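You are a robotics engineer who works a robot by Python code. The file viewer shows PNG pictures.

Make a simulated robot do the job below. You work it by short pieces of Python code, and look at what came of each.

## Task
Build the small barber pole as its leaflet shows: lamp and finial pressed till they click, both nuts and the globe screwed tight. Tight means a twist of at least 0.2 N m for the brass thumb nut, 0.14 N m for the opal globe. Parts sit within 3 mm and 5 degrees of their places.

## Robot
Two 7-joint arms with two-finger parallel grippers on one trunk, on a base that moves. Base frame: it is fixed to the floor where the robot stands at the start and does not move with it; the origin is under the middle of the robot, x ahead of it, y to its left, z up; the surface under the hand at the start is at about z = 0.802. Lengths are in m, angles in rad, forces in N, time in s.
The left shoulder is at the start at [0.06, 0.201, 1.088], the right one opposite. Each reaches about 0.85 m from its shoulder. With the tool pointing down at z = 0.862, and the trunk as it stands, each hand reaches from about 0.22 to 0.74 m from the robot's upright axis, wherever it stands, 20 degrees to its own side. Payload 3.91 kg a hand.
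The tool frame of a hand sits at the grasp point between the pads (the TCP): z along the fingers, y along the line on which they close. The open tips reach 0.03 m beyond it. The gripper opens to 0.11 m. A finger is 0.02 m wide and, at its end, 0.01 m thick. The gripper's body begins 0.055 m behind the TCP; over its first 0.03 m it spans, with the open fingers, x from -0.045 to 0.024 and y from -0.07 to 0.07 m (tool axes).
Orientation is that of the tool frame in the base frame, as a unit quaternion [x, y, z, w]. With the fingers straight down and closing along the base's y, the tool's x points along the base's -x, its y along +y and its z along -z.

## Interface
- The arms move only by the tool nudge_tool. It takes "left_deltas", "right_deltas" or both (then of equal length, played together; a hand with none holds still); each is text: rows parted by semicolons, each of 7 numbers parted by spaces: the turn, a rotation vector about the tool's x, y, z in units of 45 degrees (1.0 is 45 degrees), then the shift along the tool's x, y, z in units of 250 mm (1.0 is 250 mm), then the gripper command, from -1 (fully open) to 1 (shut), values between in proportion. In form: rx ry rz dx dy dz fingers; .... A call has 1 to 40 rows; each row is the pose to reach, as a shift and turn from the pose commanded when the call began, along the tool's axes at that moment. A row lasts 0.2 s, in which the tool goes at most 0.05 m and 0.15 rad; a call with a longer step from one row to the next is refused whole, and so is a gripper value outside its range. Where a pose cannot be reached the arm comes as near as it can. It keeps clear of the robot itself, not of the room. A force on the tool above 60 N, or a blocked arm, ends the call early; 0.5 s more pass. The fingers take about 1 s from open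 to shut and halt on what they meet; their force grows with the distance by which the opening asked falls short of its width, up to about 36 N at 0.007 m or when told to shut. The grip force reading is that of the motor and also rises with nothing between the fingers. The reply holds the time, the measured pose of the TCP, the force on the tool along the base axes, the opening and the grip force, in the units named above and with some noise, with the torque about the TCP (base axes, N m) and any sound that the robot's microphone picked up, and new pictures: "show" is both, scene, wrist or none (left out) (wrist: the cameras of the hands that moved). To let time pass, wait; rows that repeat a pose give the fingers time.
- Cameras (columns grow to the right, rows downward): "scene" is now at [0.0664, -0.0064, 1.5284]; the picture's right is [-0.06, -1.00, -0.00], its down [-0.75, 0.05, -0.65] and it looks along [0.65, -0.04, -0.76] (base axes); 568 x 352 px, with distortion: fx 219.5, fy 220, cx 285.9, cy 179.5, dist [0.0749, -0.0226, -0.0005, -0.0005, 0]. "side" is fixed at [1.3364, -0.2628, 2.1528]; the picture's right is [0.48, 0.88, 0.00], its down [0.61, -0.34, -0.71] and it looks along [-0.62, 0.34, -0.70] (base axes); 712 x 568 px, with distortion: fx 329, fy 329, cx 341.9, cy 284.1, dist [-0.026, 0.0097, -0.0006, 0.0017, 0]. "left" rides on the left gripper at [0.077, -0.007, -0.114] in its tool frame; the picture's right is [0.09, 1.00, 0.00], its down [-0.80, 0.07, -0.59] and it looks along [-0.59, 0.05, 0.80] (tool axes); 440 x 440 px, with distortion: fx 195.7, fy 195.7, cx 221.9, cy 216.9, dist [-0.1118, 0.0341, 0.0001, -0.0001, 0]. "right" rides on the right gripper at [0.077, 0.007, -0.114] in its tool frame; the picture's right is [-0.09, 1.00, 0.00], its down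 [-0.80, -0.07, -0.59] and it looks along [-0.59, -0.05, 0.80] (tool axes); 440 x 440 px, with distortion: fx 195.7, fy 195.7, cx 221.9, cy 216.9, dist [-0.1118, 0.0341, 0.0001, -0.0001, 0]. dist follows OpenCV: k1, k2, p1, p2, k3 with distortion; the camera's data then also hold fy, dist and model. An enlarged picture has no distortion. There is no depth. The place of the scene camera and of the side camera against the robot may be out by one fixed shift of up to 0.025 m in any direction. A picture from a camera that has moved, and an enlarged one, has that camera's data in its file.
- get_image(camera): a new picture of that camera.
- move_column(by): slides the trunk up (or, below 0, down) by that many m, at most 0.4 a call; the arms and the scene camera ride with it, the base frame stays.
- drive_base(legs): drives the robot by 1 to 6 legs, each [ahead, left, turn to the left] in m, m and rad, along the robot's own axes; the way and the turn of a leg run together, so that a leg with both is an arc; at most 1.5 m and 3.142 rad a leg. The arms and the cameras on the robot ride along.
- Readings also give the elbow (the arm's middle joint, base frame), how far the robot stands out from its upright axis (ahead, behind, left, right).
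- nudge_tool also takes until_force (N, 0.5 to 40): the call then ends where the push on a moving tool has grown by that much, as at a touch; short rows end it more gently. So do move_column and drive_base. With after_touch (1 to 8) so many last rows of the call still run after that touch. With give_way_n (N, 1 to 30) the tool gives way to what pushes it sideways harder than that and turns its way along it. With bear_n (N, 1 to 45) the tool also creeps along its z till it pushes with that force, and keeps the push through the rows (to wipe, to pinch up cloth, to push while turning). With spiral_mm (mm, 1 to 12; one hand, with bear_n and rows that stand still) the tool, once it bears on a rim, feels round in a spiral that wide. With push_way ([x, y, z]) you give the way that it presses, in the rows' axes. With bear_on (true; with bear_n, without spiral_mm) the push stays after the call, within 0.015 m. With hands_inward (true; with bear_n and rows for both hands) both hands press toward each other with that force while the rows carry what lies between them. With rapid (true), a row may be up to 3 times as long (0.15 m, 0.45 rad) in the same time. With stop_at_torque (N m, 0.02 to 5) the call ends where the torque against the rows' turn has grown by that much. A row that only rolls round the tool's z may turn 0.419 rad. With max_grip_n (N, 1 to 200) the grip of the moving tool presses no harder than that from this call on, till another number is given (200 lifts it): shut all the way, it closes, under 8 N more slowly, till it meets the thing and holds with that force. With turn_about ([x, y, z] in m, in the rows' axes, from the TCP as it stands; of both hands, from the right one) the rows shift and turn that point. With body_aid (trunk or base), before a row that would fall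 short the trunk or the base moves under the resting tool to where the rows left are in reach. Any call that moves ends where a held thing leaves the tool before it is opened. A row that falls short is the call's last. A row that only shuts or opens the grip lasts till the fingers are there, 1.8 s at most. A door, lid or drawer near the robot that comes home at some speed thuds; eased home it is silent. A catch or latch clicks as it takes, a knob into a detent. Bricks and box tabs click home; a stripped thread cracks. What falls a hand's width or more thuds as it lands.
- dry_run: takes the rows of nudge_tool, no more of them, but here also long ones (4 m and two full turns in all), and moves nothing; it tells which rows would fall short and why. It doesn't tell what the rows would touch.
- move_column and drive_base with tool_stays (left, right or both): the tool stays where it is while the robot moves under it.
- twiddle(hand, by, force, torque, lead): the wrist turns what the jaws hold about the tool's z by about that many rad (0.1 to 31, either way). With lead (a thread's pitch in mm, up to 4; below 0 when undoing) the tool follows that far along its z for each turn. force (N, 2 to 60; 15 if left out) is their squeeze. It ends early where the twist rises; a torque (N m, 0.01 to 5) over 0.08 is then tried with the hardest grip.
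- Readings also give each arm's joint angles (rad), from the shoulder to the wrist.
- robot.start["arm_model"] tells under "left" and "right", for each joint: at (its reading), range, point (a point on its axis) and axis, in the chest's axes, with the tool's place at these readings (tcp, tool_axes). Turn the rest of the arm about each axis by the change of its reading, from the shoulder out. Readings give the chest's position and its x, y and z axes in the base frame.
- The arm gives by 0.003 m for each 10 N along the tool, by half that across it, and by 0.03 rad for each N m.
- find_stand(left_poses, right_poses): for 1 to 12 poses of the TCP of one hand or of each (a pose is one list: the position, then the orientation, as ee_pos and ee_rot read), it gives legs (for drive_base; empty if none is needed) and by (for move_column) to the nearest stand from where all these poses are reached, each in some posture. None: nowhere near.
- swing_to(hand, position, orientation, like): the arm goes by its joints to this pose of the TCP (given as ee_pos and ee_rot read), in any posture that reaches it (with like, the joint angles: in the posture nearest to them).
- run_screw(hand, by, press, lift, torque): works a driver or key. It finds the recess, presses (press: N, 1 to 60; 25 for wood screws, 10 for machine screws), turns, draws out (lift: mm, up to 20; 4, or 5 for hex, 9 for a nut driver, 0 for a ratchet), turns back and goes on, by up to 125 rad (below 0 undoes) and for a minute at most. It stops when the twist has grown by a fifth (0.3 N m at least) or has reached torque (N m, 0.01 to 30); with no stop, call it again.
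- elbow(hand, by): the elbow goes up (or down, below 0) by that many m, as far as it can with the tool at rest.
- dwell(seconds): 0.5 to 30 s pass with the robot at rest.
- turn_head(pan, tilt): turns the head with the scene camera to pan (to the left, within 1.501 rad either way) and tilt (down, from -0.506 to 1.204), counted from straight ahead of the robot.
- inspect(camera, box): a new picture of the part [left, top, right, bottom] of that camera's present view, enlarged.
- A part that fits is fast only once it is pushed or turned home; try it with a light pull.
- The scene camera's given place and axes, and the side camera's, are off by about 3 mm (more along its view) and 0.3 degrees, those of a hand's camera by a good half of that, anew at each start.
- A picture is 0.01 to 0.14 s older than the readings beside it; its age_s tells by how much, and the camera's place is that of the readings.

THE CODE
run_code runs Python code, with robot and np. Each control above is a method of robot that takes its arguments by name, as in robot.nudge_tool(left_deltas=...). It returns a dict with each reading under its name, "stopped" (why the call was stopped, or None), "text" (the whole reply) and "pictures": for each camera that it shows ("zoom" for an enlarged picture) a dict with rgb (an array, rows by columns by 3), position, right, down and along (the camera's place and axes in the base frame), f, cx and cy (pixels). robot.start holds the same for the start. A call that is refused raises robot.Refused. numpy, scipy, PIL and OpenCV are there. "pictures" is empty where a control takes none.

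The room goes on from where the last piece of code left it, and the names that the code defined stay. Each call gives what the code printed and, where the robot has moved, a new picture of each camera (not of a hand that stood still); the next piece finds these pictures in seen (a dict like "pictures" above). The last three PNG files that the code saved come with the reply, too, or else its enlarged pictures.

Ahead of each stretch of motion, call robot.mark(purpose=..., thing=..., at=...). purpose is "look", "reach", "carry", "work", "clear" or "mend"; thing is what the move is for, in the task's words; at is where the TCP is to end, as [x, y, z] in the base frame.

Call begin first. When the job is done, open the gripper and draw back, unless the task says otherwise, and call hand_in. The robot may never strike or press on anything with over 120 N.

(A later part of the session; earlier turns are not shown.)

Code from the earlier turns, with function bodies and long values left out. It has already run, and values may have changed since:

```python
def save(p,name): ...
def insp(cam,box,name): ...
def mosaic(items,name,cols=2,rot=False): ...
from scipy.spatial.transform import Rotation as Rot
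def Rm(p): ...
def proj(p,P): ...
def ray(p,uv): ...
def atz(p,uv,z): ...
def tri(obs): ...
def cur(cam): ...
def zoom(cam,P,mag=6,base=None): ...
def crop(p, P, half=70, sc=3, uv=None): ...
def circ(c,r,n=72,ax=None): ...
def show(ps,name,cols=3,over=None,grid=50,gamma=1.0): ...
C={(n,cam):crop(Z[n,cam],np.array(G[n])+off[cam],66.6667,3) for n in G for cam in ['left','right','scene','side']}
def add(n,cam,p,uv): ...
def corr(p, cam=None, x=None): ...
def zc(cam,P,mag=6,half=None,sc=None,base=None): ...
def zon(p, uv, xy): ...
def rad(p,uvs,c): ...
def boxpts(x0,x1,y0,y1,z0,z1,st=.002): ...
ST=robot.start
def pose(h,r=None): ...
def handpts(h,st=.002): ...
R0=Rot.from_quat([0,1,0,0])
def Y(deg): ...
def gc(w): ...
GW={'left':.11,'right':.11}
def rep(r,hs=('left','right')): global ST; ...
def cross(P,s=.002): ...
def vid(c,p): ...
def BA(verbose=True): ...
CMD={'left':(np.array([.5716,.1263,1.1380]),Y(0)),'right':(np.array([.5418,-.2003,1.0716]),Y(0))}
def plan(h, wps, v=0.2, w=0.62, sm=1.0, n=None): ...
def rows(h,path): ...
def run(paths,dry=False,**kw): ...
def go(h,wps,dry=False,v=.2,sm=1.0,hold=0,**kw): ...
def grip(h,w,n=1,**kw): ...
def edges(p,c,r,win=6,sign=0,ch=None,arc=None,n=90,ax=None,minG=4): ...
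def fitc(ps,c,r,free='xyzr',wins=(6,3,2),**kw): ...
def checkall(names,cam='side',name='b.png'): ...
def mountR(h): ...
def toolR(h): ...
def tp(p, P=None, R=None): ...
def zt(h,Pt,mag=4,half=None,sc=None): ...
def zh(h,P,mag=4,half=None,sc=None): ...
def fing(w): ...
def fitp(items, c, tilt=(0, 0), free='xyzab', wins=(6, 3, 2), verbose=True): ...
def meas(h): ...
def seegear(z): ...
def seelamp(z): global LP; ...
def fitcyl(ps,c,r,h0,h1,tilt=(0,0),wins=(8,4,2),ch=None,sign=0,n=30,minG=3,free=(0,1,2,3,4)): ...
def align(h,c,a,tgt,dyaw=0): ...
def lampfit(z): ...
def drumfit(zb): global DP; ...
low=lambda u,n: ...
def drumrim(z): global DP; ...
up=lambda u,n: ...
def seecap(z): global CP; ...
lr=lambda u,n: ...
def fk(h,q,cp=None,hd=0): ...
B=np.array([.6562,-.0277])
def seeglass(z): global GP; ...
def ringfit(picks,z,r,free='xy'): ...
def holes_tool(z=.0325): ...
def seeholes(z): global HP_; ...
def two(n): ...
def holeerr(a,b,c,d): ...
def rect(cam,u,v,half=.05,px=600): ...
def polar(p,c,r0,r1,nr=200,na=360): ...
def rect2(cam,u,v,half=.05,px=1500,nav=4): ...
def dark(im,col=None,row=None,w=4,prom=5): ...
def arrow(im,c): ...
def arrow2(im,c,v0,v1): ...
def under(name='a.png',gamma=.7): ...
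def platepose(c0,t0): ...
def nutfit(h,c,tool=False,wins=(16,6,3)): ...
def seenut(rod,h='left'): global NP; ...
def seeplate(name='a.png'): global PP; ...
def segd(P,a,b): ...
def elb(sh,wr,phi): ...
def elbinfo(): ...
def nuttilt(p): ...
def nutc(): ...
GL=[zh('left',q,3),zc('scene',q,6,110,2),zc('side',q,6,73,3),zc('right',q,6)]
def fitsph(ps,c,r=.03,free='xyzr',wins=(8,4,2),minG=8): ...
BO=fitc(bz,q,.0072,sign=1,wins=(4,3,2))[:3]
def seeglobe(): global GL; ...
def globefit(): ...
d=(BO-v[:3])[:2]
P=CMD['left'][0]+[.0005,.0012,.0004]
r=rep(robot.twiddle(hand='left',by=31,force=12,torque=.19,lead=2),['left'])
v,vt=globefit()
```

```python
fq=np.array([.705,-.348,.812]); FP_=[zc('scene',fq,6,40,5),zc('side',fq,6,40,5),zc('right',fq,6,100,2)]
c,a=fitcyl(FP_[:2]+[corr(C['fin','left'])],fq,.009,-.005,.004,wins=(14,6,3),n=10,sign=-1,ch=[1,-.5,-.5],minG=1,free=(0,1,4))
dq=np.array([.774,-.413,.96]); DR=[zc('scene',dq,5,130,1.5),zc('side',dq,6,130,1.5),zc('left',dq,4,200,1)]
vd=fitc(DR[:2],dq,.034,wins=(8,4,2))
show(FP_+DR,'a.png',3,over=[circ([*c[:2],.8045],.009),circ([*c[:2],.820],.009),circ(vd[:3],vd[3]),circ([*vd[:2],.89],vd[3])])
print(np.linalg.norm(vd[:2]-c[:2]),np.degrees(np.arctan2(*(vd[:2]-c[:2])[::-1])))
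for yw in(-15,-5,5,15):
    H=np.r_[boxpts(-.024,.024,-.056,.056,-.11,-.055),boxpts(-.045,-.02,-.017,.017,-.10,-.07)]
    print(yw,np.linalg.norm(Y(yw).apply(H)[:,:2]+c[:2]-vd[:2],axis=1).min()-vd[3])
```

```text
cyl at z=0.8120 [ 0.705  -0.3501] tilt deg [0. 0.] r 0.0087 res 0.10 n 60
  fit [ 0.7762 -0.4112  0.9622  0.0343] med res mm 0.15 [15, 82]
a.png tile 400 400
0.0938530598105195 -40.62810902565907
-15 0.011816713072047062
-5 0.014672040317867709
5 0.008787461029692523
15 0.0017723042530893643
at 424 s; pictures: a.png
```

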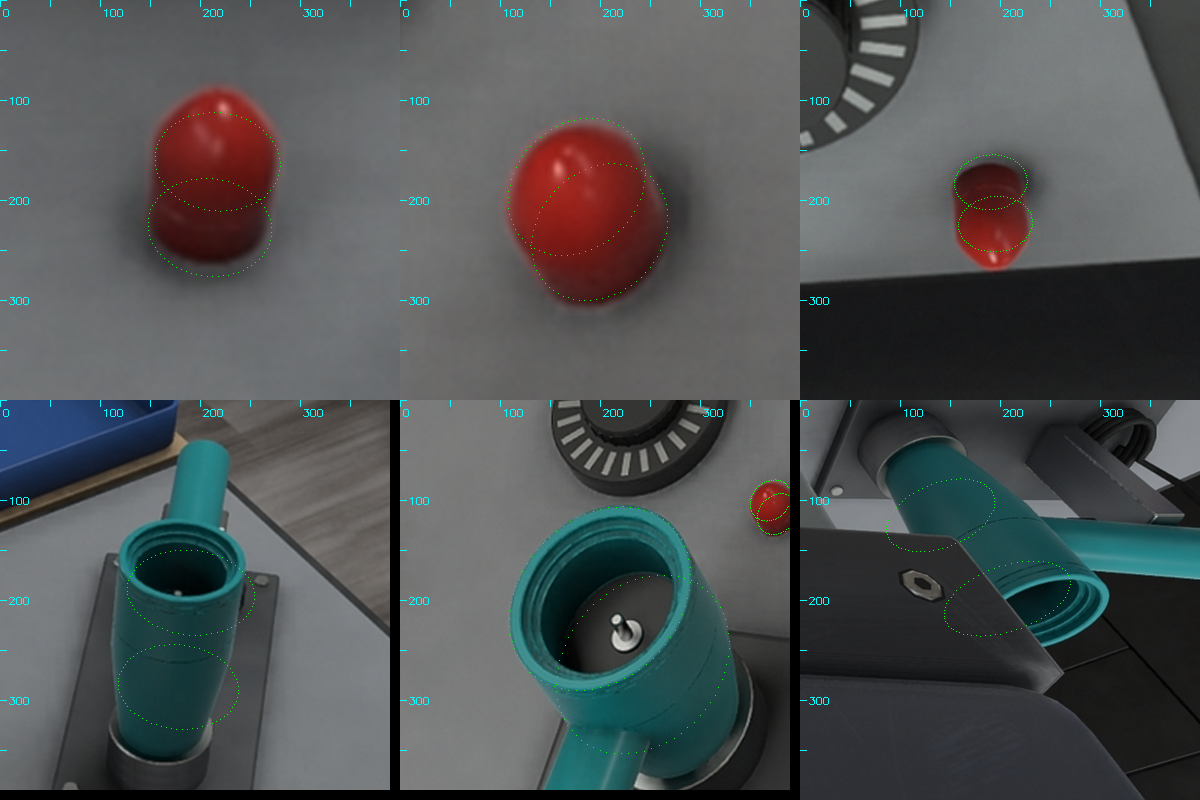

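```python
dc,e=tri([(DR[0],(181,160)),(DR[1],(203,198))]); print(dc,e)
def YT(yw,tl): return Rot.from_euler('z',yw,degrees=True)*Rot.from_euler('y',-tl,degrees=True)*R0
RF=YT(-20,15); Gf=np.array([.7058,-.3502,.8162]); PF=Gf-RF.apply([0,0,.024]); print(PF,RF.apply([0,0,1]))
H=np.r_[boxpts(-.024,.024,-.056,.056,-.11,-.055),boxpts(-.045,-.02,-.017,.017,-.10,-.07),circ([0,0,-.14],.04)]
print('clear',np.linalg.norm((RF.apply(H)+PF)[:,:2]-dc[:2],axis=1).min()-.034)
P=CMD['left'][0]
robot.mark(purpose='reach',thing='red finial',at=list(PF))
pl=plan('left',[(P+[0,0,.075],None,.078,.1),([.60,.09,1.2],Y(-100)),([.53,.21,1.18],Y(-65),.078)])
pr=plan('right',[([.62,-.33,1.04],YT(-18,13),.04),(PF+[-.005,.002,.10],RF,.036),(PF+[0,0,.03],RF,.036,.1)],v=.18)
run({'left':pl,'right':pr},dry=True); run({'left':pl,'right':pr+[pr[-1]]})
def finprof(c,ax=None):
    ax=np.array([0,0,1.]) if ax is None else ax
    return np.concatenate([circ(c+ax*h,r,48,ax) for h,r in[(0,.009),(.016,.009),(.026,.002)]])
pf=zh('right',Gf,5)
GT=np.array([*BO[:2],1.1335]); gp=[zc('scene',GT,6,44,5),zc('side',GT,6,44,5)]
show([pf]+gp,'a.png',over=[finprof(np.array([*Gf[:2],.8047])),circ(GT,.003)])
```

```text
[ 0.785  -0.4086  0.9783] [0.0, 0.0]
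[ 0.7    -0.3481  0.8394] [ 0.2432 -0.0885 -0.9659]
clear 0.04205395416473709
16 rows: every row is in reach
t 428.0 stopped: None
  left [0.5308 0.2092 1.1799] yaw,ty,tx [-64.93  -0.03   0.25] F [0.0, 0.4, -0.1] T [-0.01, 0.02, -0.01] w 0.0769 gf 0.0
  right [ 0.6994 -0.3479  0.8678] yaw,ty,tx [-20.48 -13.92  -5.11] F [-0.3, -0.2, -1.0] T [-0.01, 0.01, -0.04] w 0.0375 gf 0.0
  >> left joints allow a turn about the tool's z of: [2.269, -4.014]
  >> right joints allow a turn about the tool's z of: [3.491, -3.665]
  meas-cmd mm left [ 0.3 -0.3  0. ]
  meas-cmd mm right [-0.4 -0.1 -1.7]
a.png tile 440 440
at 428 s; pictures: scene, right, left, side, a.png
```

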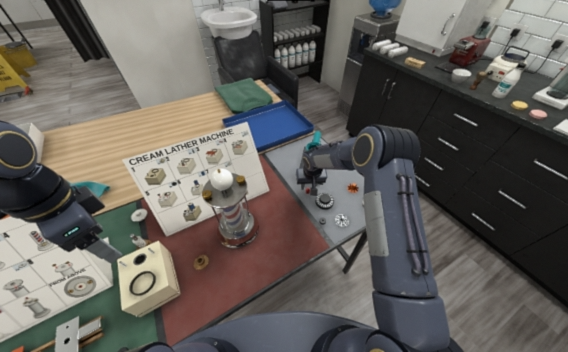

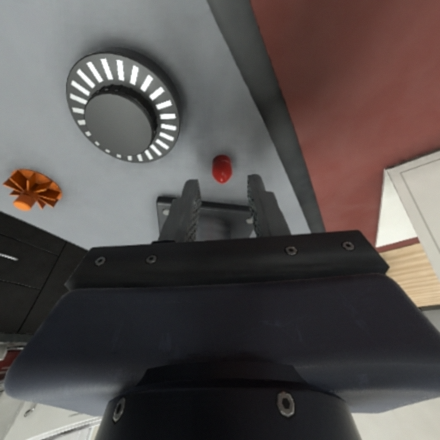

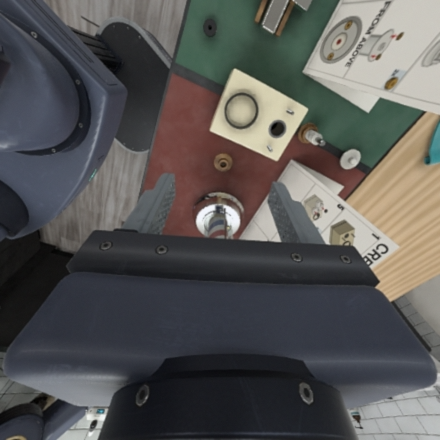

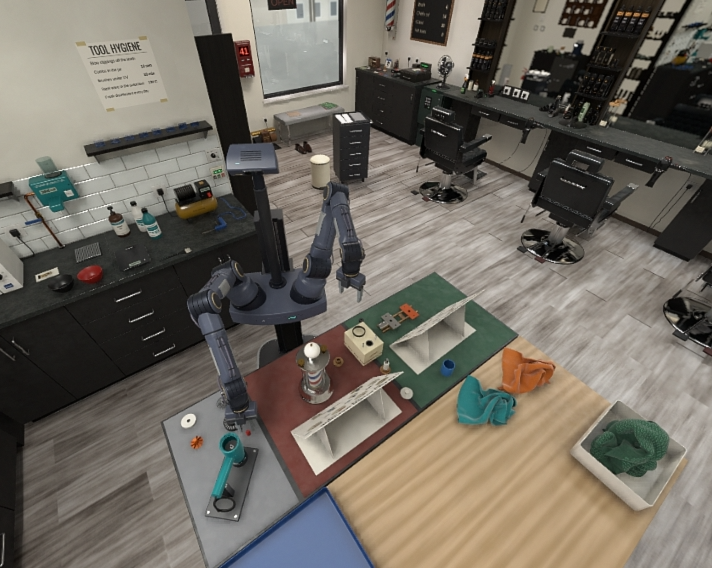

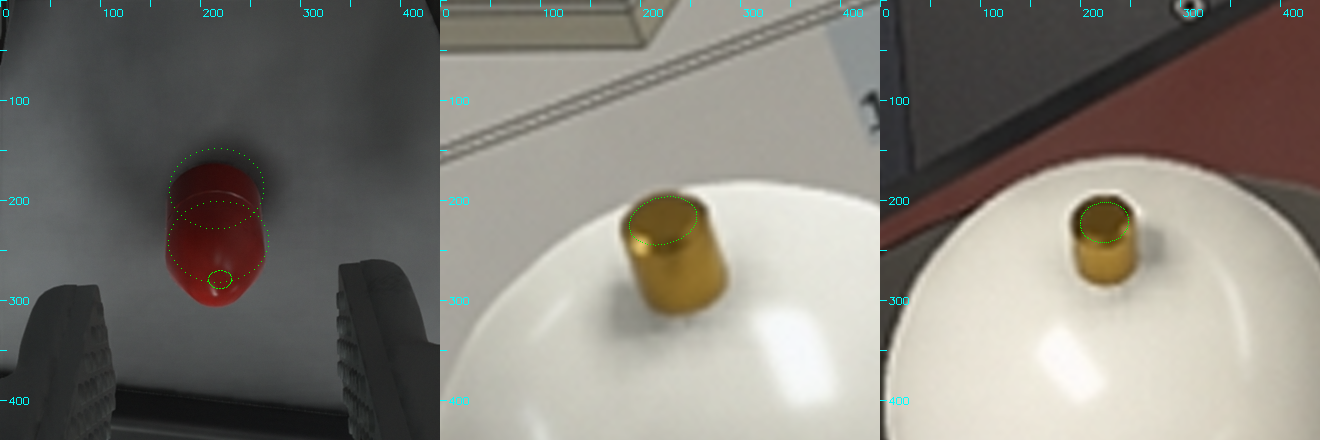

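```python
GT,e=tri([(gp[0],(223.5,217)),(gp[1],(222.5,219))]); print(GT,e)
PF2=PF+[.001,-.0008,.0016]
go('right',[(PF2,None,.032)],v=.04)
grip('right',0,max_grip_n=200)
assert .014<ST['right_gripper_width']<.02
pf0=zt('right',[0,0,.022],6)
zoff=meas('right')[0][2]-.8047; print('TCP above finial foot',zoff)
PH=np.array([*(GT[:2]-RF.apply([0,0,.024])[:2]),GT[2]+.004+zoff+.001])
robot.mark(purpose='carry',thing='red finial',at=list(PH-[0,0,.013]))
wp=[(PF2+[0,0,.05],None,None,.1),([.675,-.29,1.03],),([.655,-.13,1.195],),(PH+[0,0,.025],None,None,.14),(PH,None,None,.04)]
go('right',wp,dry=True); go('right',wp,hold=1)
def seefin():
    global FN
    q=np.array([*GT[:2],CMD['right'][0][2]-zoff+.008])
    FN=[zc('scene',q,6,55,4),zc('side',q,6,44,5),zt('right',[0,0,.022],6),pf0]
    show(FN,'a.png',4,over={0:[circ(GT,.003,24)],1:[circ(GT,.003,24)],2:[],3:[]},gamma=.8)
seefin()
```

```text
[ 0.6568 -0.0279  1.1339] [0.0, 0.0]
t 429.7 stopped: None
  right [ 0.6998 -0.349   0.8403] yaw,ty,tx [-20.47 -13.81  -5.08] F [0.5, 0.6, 0.4] T [0.01, 0.03, 0.01] w 0.031 gf 0.1
  >> right joints allow a turn about the tool's z of: [3.491, -3.665]
  meas-cmd mm right [-1.1 -0.1 -0.7]
t 430.3 stopped: None
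  right [ 0.6994 -0.3495  0.8405] yaw,ty,tx [-20.47 -13.81  -5.08] F [0.3, 0.2, 0.1] T [0.0, 0.02, -0.01] w 0.0163 gf 36.0
  >> left_mean force: [0.03, 0.32, 0.16]
  >> right_mean force: [0.17, -0.18, -0.01]
  >> right joints allow a turn about the tool's z of: [3.491, -3.665]
  meas-cmd mm right [-1.4 -0.6 -0.5]
TCP above finial foot 0.03577198548786387
21 rows: every row is in reach
t 435.5 stopped: None
  right [ 0.6498 -0.0247  1.1745] yaw,ty,tx [-20.49 -13.9   -5.22] F [0.4, 0.2, 0.0] T [0.01, 0.02, 0.03] w 0.0163 gf 36.6
  >> right joints allow a turn about the tool's z of: [2.793, -4.189]
  meas-cmd mm right [-1.   0.8  0.2]
a.png tile 440 440
at 435 s; pictures: scene, right, side, a.png
```

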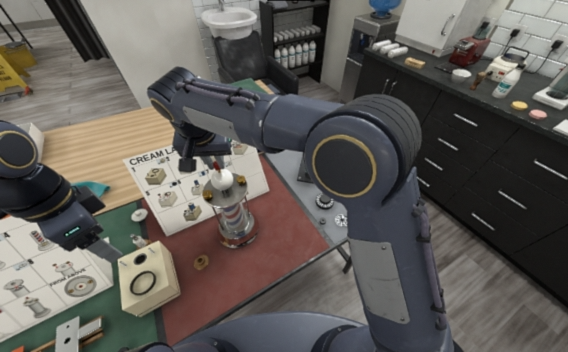

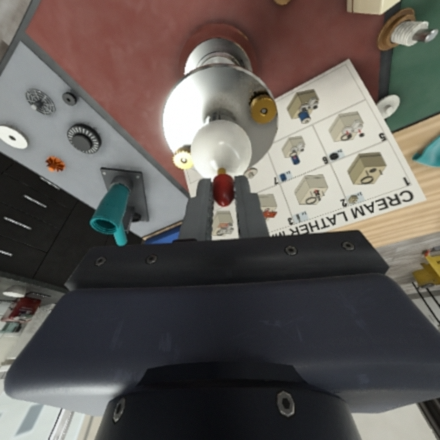

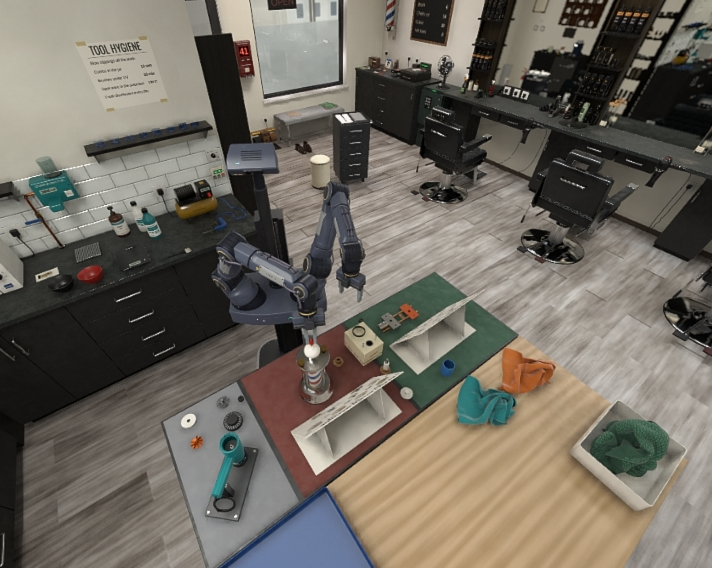

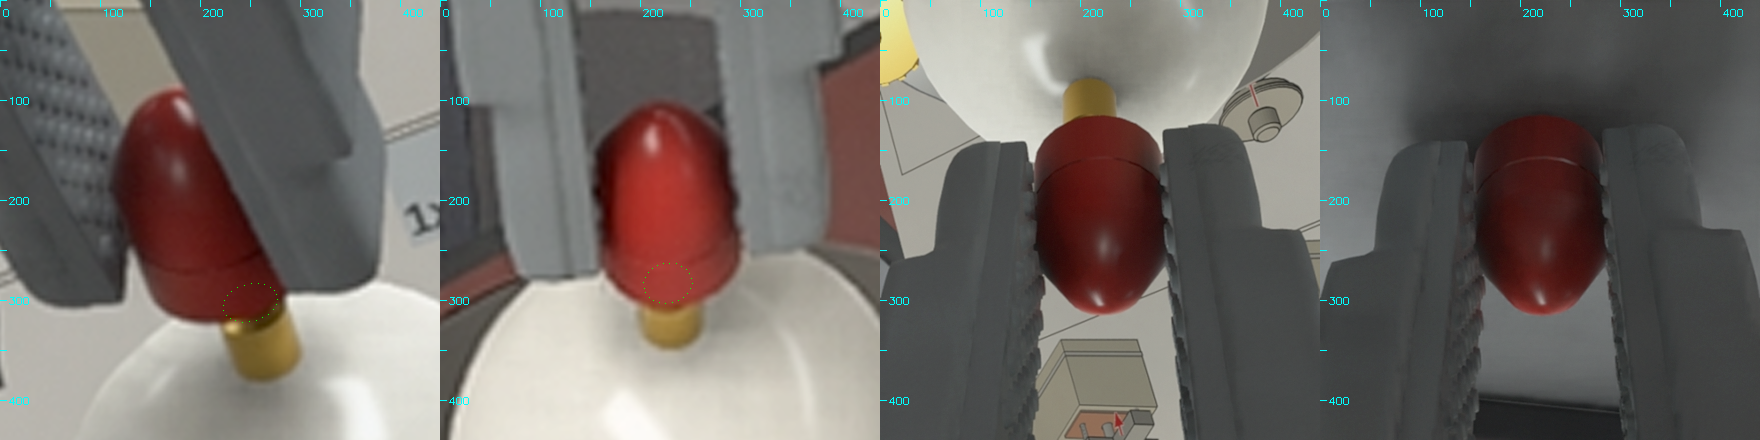

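```python
def finfit(c0):
    its=[]
    for p in FN[:2]:
        dn=proj(p,[c0-[0,0,.01]])[0]-proj(p,[c0])[0]; dn/=np.linalg.norm(dn)
        its.append((p,.0088,0,dict(sign=-1,ch=[1,-.9,-.1],n=180,minG=1,arc=lambda u,n,dn=dn:n@dn>.05)))
    c,_=fitp(its,c0,free='xyzr',wins=(16,8,4)); print('  off mm',(c-GT)*1000)
    show(FN,'a.png',4,over={0:[circ(c,.0088),circ(GT,.003,24)],1:[circ(c,.0088),circ(GT,.003,24)],2:[],3:[]},gamma=.8)
    return c
c0,e=tri([(FN[0],(211,268)),(FN[1],(229,252))]); print(c0,e)
c=finfit(c0)
```

```text
[ 0.6571 -0.0262  1.1401] [1.1, 1.1]
  pose [ 0.6568 -0.0268  1.1403] tilt deg [0. 0.] dr -0.0001 res 0.13 [65, 87]
  off mm [-0.0137  1.0867  6.3197]
a.png tile 440 440
at 435 s; pictures: a.png
```

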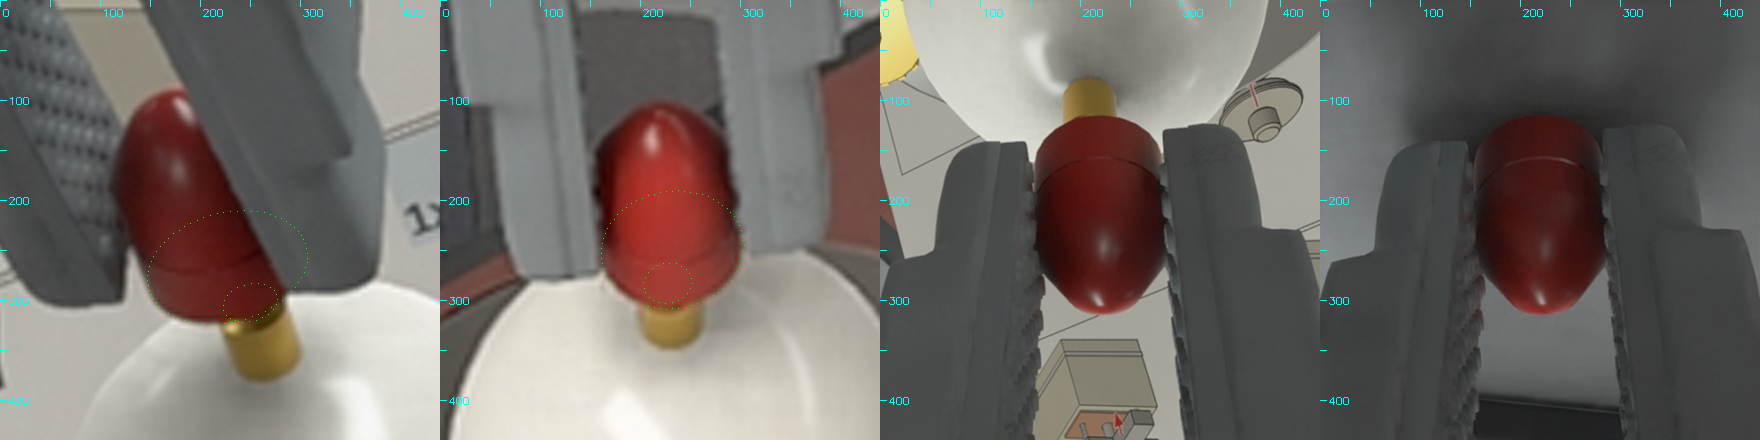

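```python
z0=meas('right')[0][2]-c[2]
P=CMD['right'][0]+[0,-.001,-.002]
go('right',[(P,None,None,.005),(P-[0,0,.015],)],v=.007,until_force=3)
seefin(); c=finfit(np.array([*GT[:2],CMD['right'][0][2]-z0]))
```

```text
t 438.8 stopped: stopped in row 14 (right hand): the force on the tool changed by as much as was asked; the commanded pose now lies on the row's line, as far along as the tool got
  right [ 0.6505 -0.0259  1.1589] yaw,ty,tx [-20.34 -13.72  -4.94] F [-1.8, 0.8, -2.6] T [0.06, 0.01, -0.02] w 0.0163 gf 36.8
  >> right joints allow a turn about the tool's z of: [2.793, -4.189]
  >> heard: snap
  >> stopped in row 14 (right hand): the force on the tool changed by as much as was asked; the commanded pose now lies on the row's line, as far along as the tool got
  resync right [ 0.651  -0.0253  1.1593]
a.png tile 440 440
  pose [ 0.6569 -0.0279  1.1261] tilt deg [0. 0.] dr 0.0001 res 0.14 [63, 87]
  off mm [ 0.0788  0.0326 -7.7849]
a.png tile 440 440
at 439 s; pictures: scene, right, side, a.png
```

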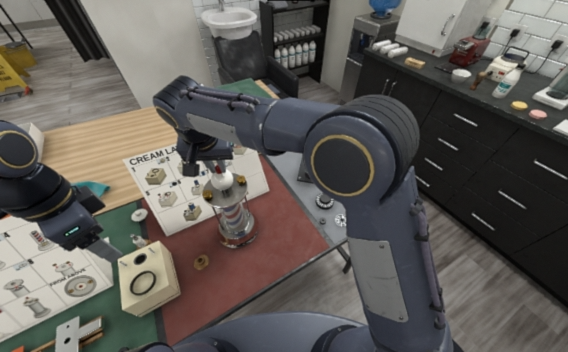

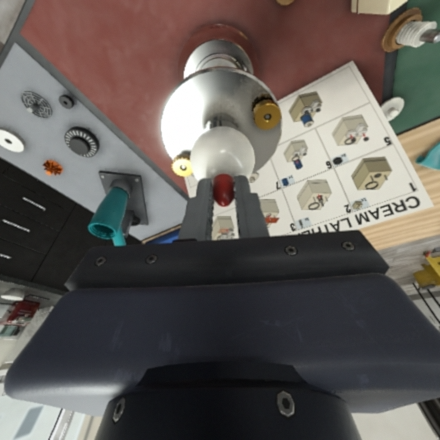

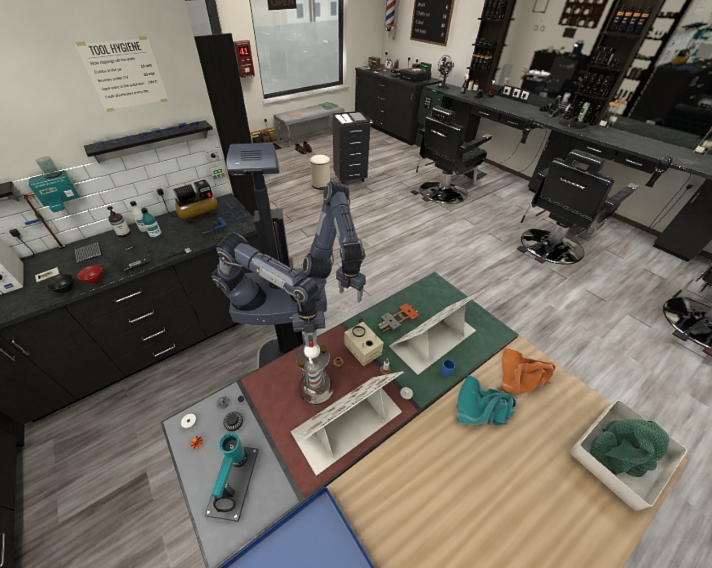

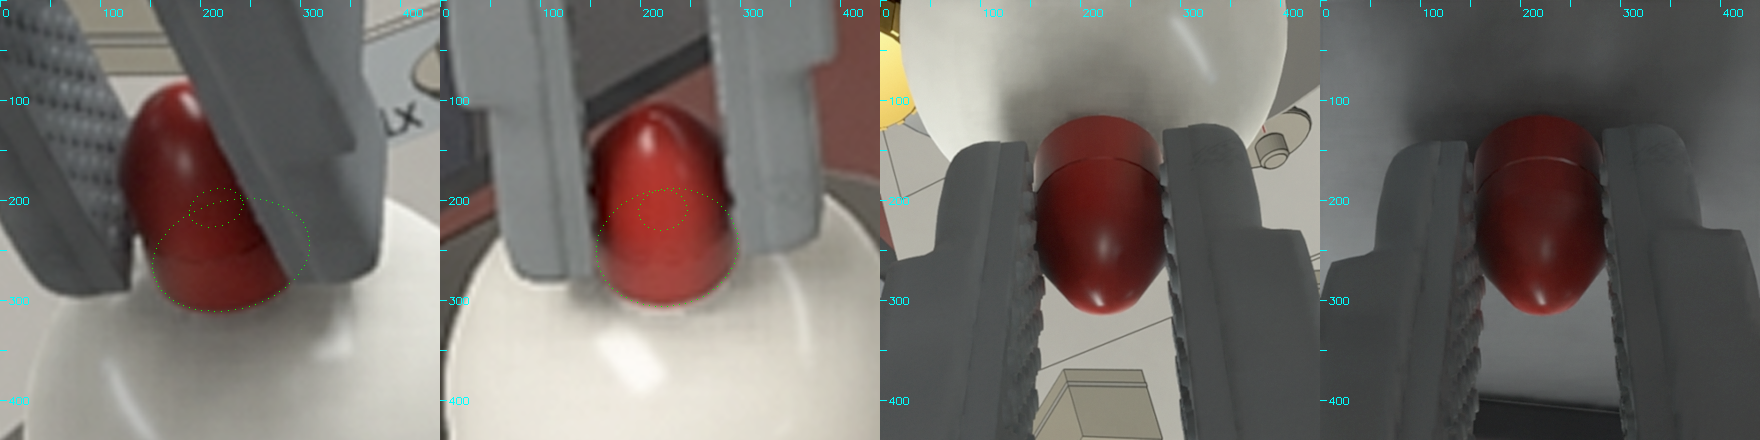

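```python
P,R=CMD['right']
robot.mark(purpose='work',thing='red finial',at=list(P+[0,0,.0005]))
r=go('right',[(P+[-.0002,.0001,.0005],)],v=.004,hold=3)
seefin(); c=finfit(c)
if r['right_mean force'][2]<-2 and c[2]<1.127:
    robot.mark(purpose='clear',thing='red finial',at=[.50,-.26,1.2])
    run({'right':[(P,R,.036)]})
    go('right',[(P+[-.01,.004,.045],None,None,.09),([.59,-.10,1.22],YT(-15,10),.05),([.50,-.26,1.2],Y(-10),.07)])
    q=np.array([*B,.99])
    show([zc('scene',q,3.2,176,1.6),zc('side',q,6,200,1.4),zc('scene',[*B,1.1],6,176,1.6)],'b.png',gamma=.9)
    checkall(['rodL','rodR','bnut','wdisc'],'side','c.png')
```

```text
t 440.1 stopped: None
  right [ 0.6505 -0.0259  1.1589] yaw,ty,tx [-20.34 -13.72  -4.94] F [-1.9, 0.8, -7.0] T [0.07, 0.04, -0.01] w 0.0163 gf 36.0
  >> left_mean force: [0.09, -0.06, -0.26]
  >> right_mean force: [-1.7, 0.61, -6.29]
  >> right joints allow a turn about the tool's z of: [2.793, -4.189]
  meas-cmd mm right [ 0.2 -0.1 -0.5]
a.png tile 440 440
  pose [ 0.6569 -0.0278  1.1259] tilt deg [0. 0.] dr -0.0001 res 0.13 [64, 87]
  off mm [ 0.0728  0.0845 -8.0805]
a.png tile 440 440
t 441.8 stopped: None
  right [ 0.6528 -0.0272  1.1599] yaw,ty,tx [-20.34 -13.72  -4.94] F [-0.2, 0.1, 0.4] T [0.01, 0.0, -0.01] w 0.0364 gf 0.1
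  >> right joints allow a turn about the tool's z of: [2.793, -4.189]
  meas-cmd mm right [ 0.9 -2.1  1.3]
t 445.0 stopped: None
  right [ 0.4986 -0.2624  1.2003] yaw,ty,tx [-10.44  -0.1   -0.12] F [-0.6, -0.1, 0.0] T [0.01, 0.0, 0.03] w 0.0704 gf 0.1
  >> right joints allow a turn about the tool's z of: [2.793, -3.491]
  meas-cmd mm right [-1.6 -2.2  1.1]
b.png tile 563 563
c.png tile 240 240
at 445 s; pictures: scene, right, side, a.png, b.png, c.png
```

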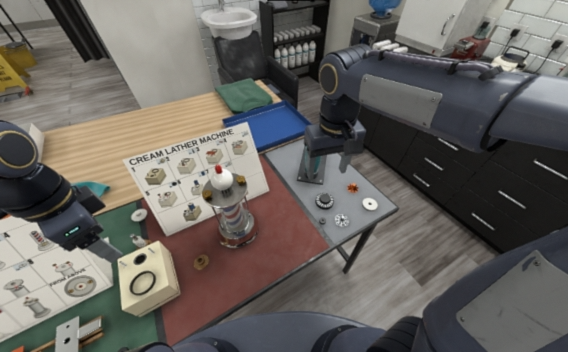

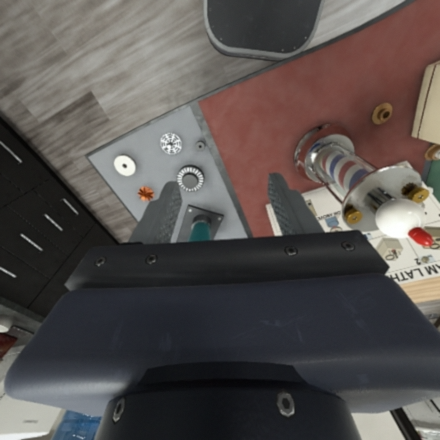

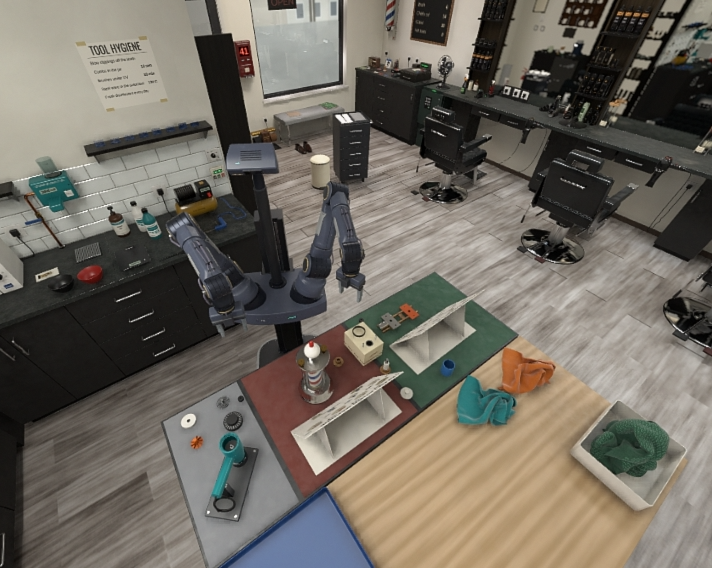

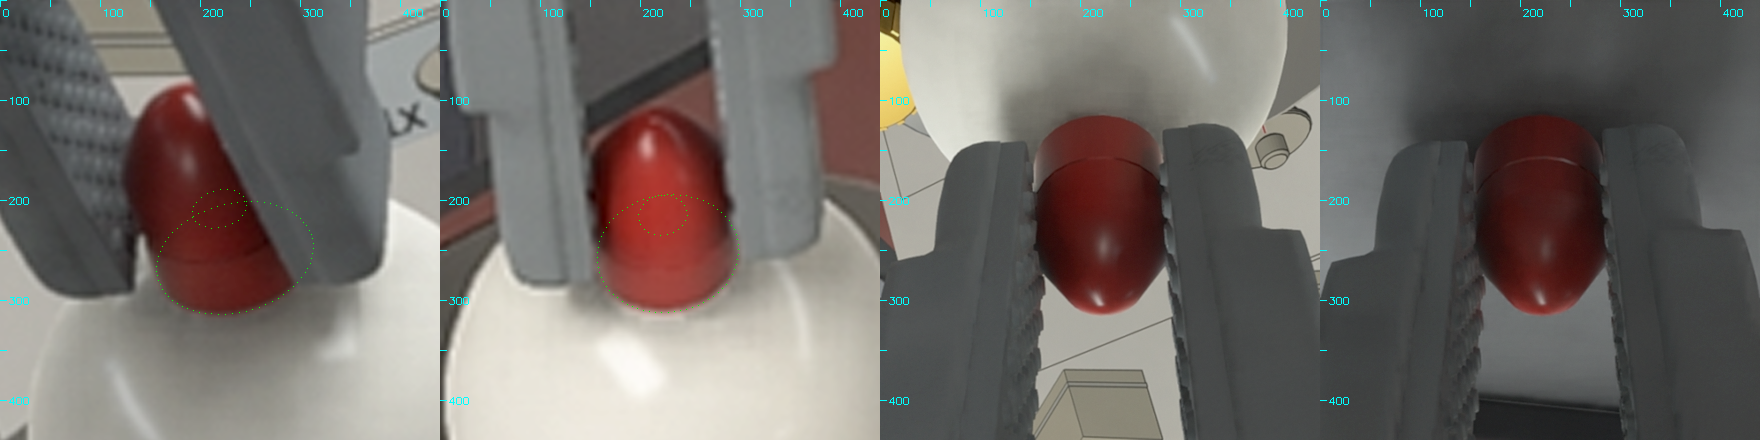

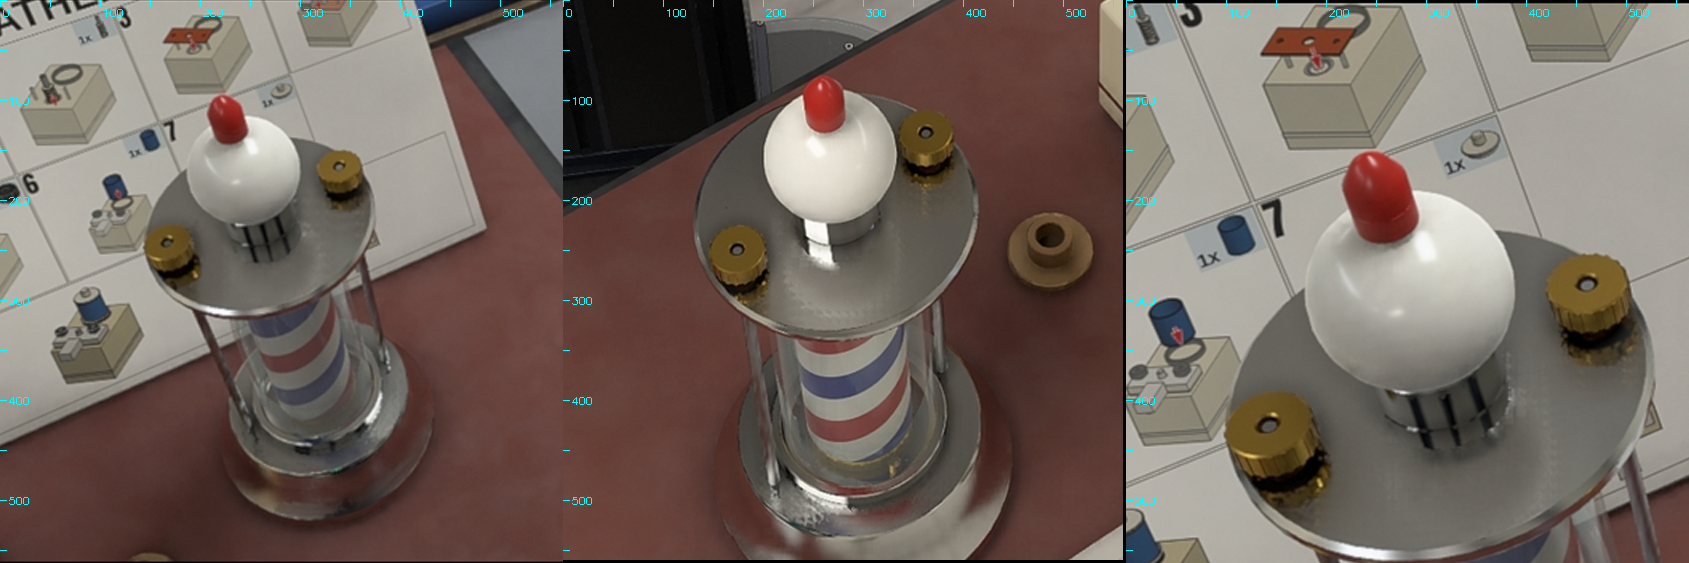

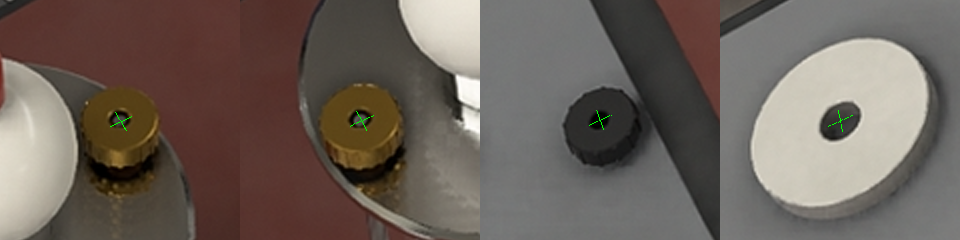

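Request:
hand_in()

```text
Handed in.
```

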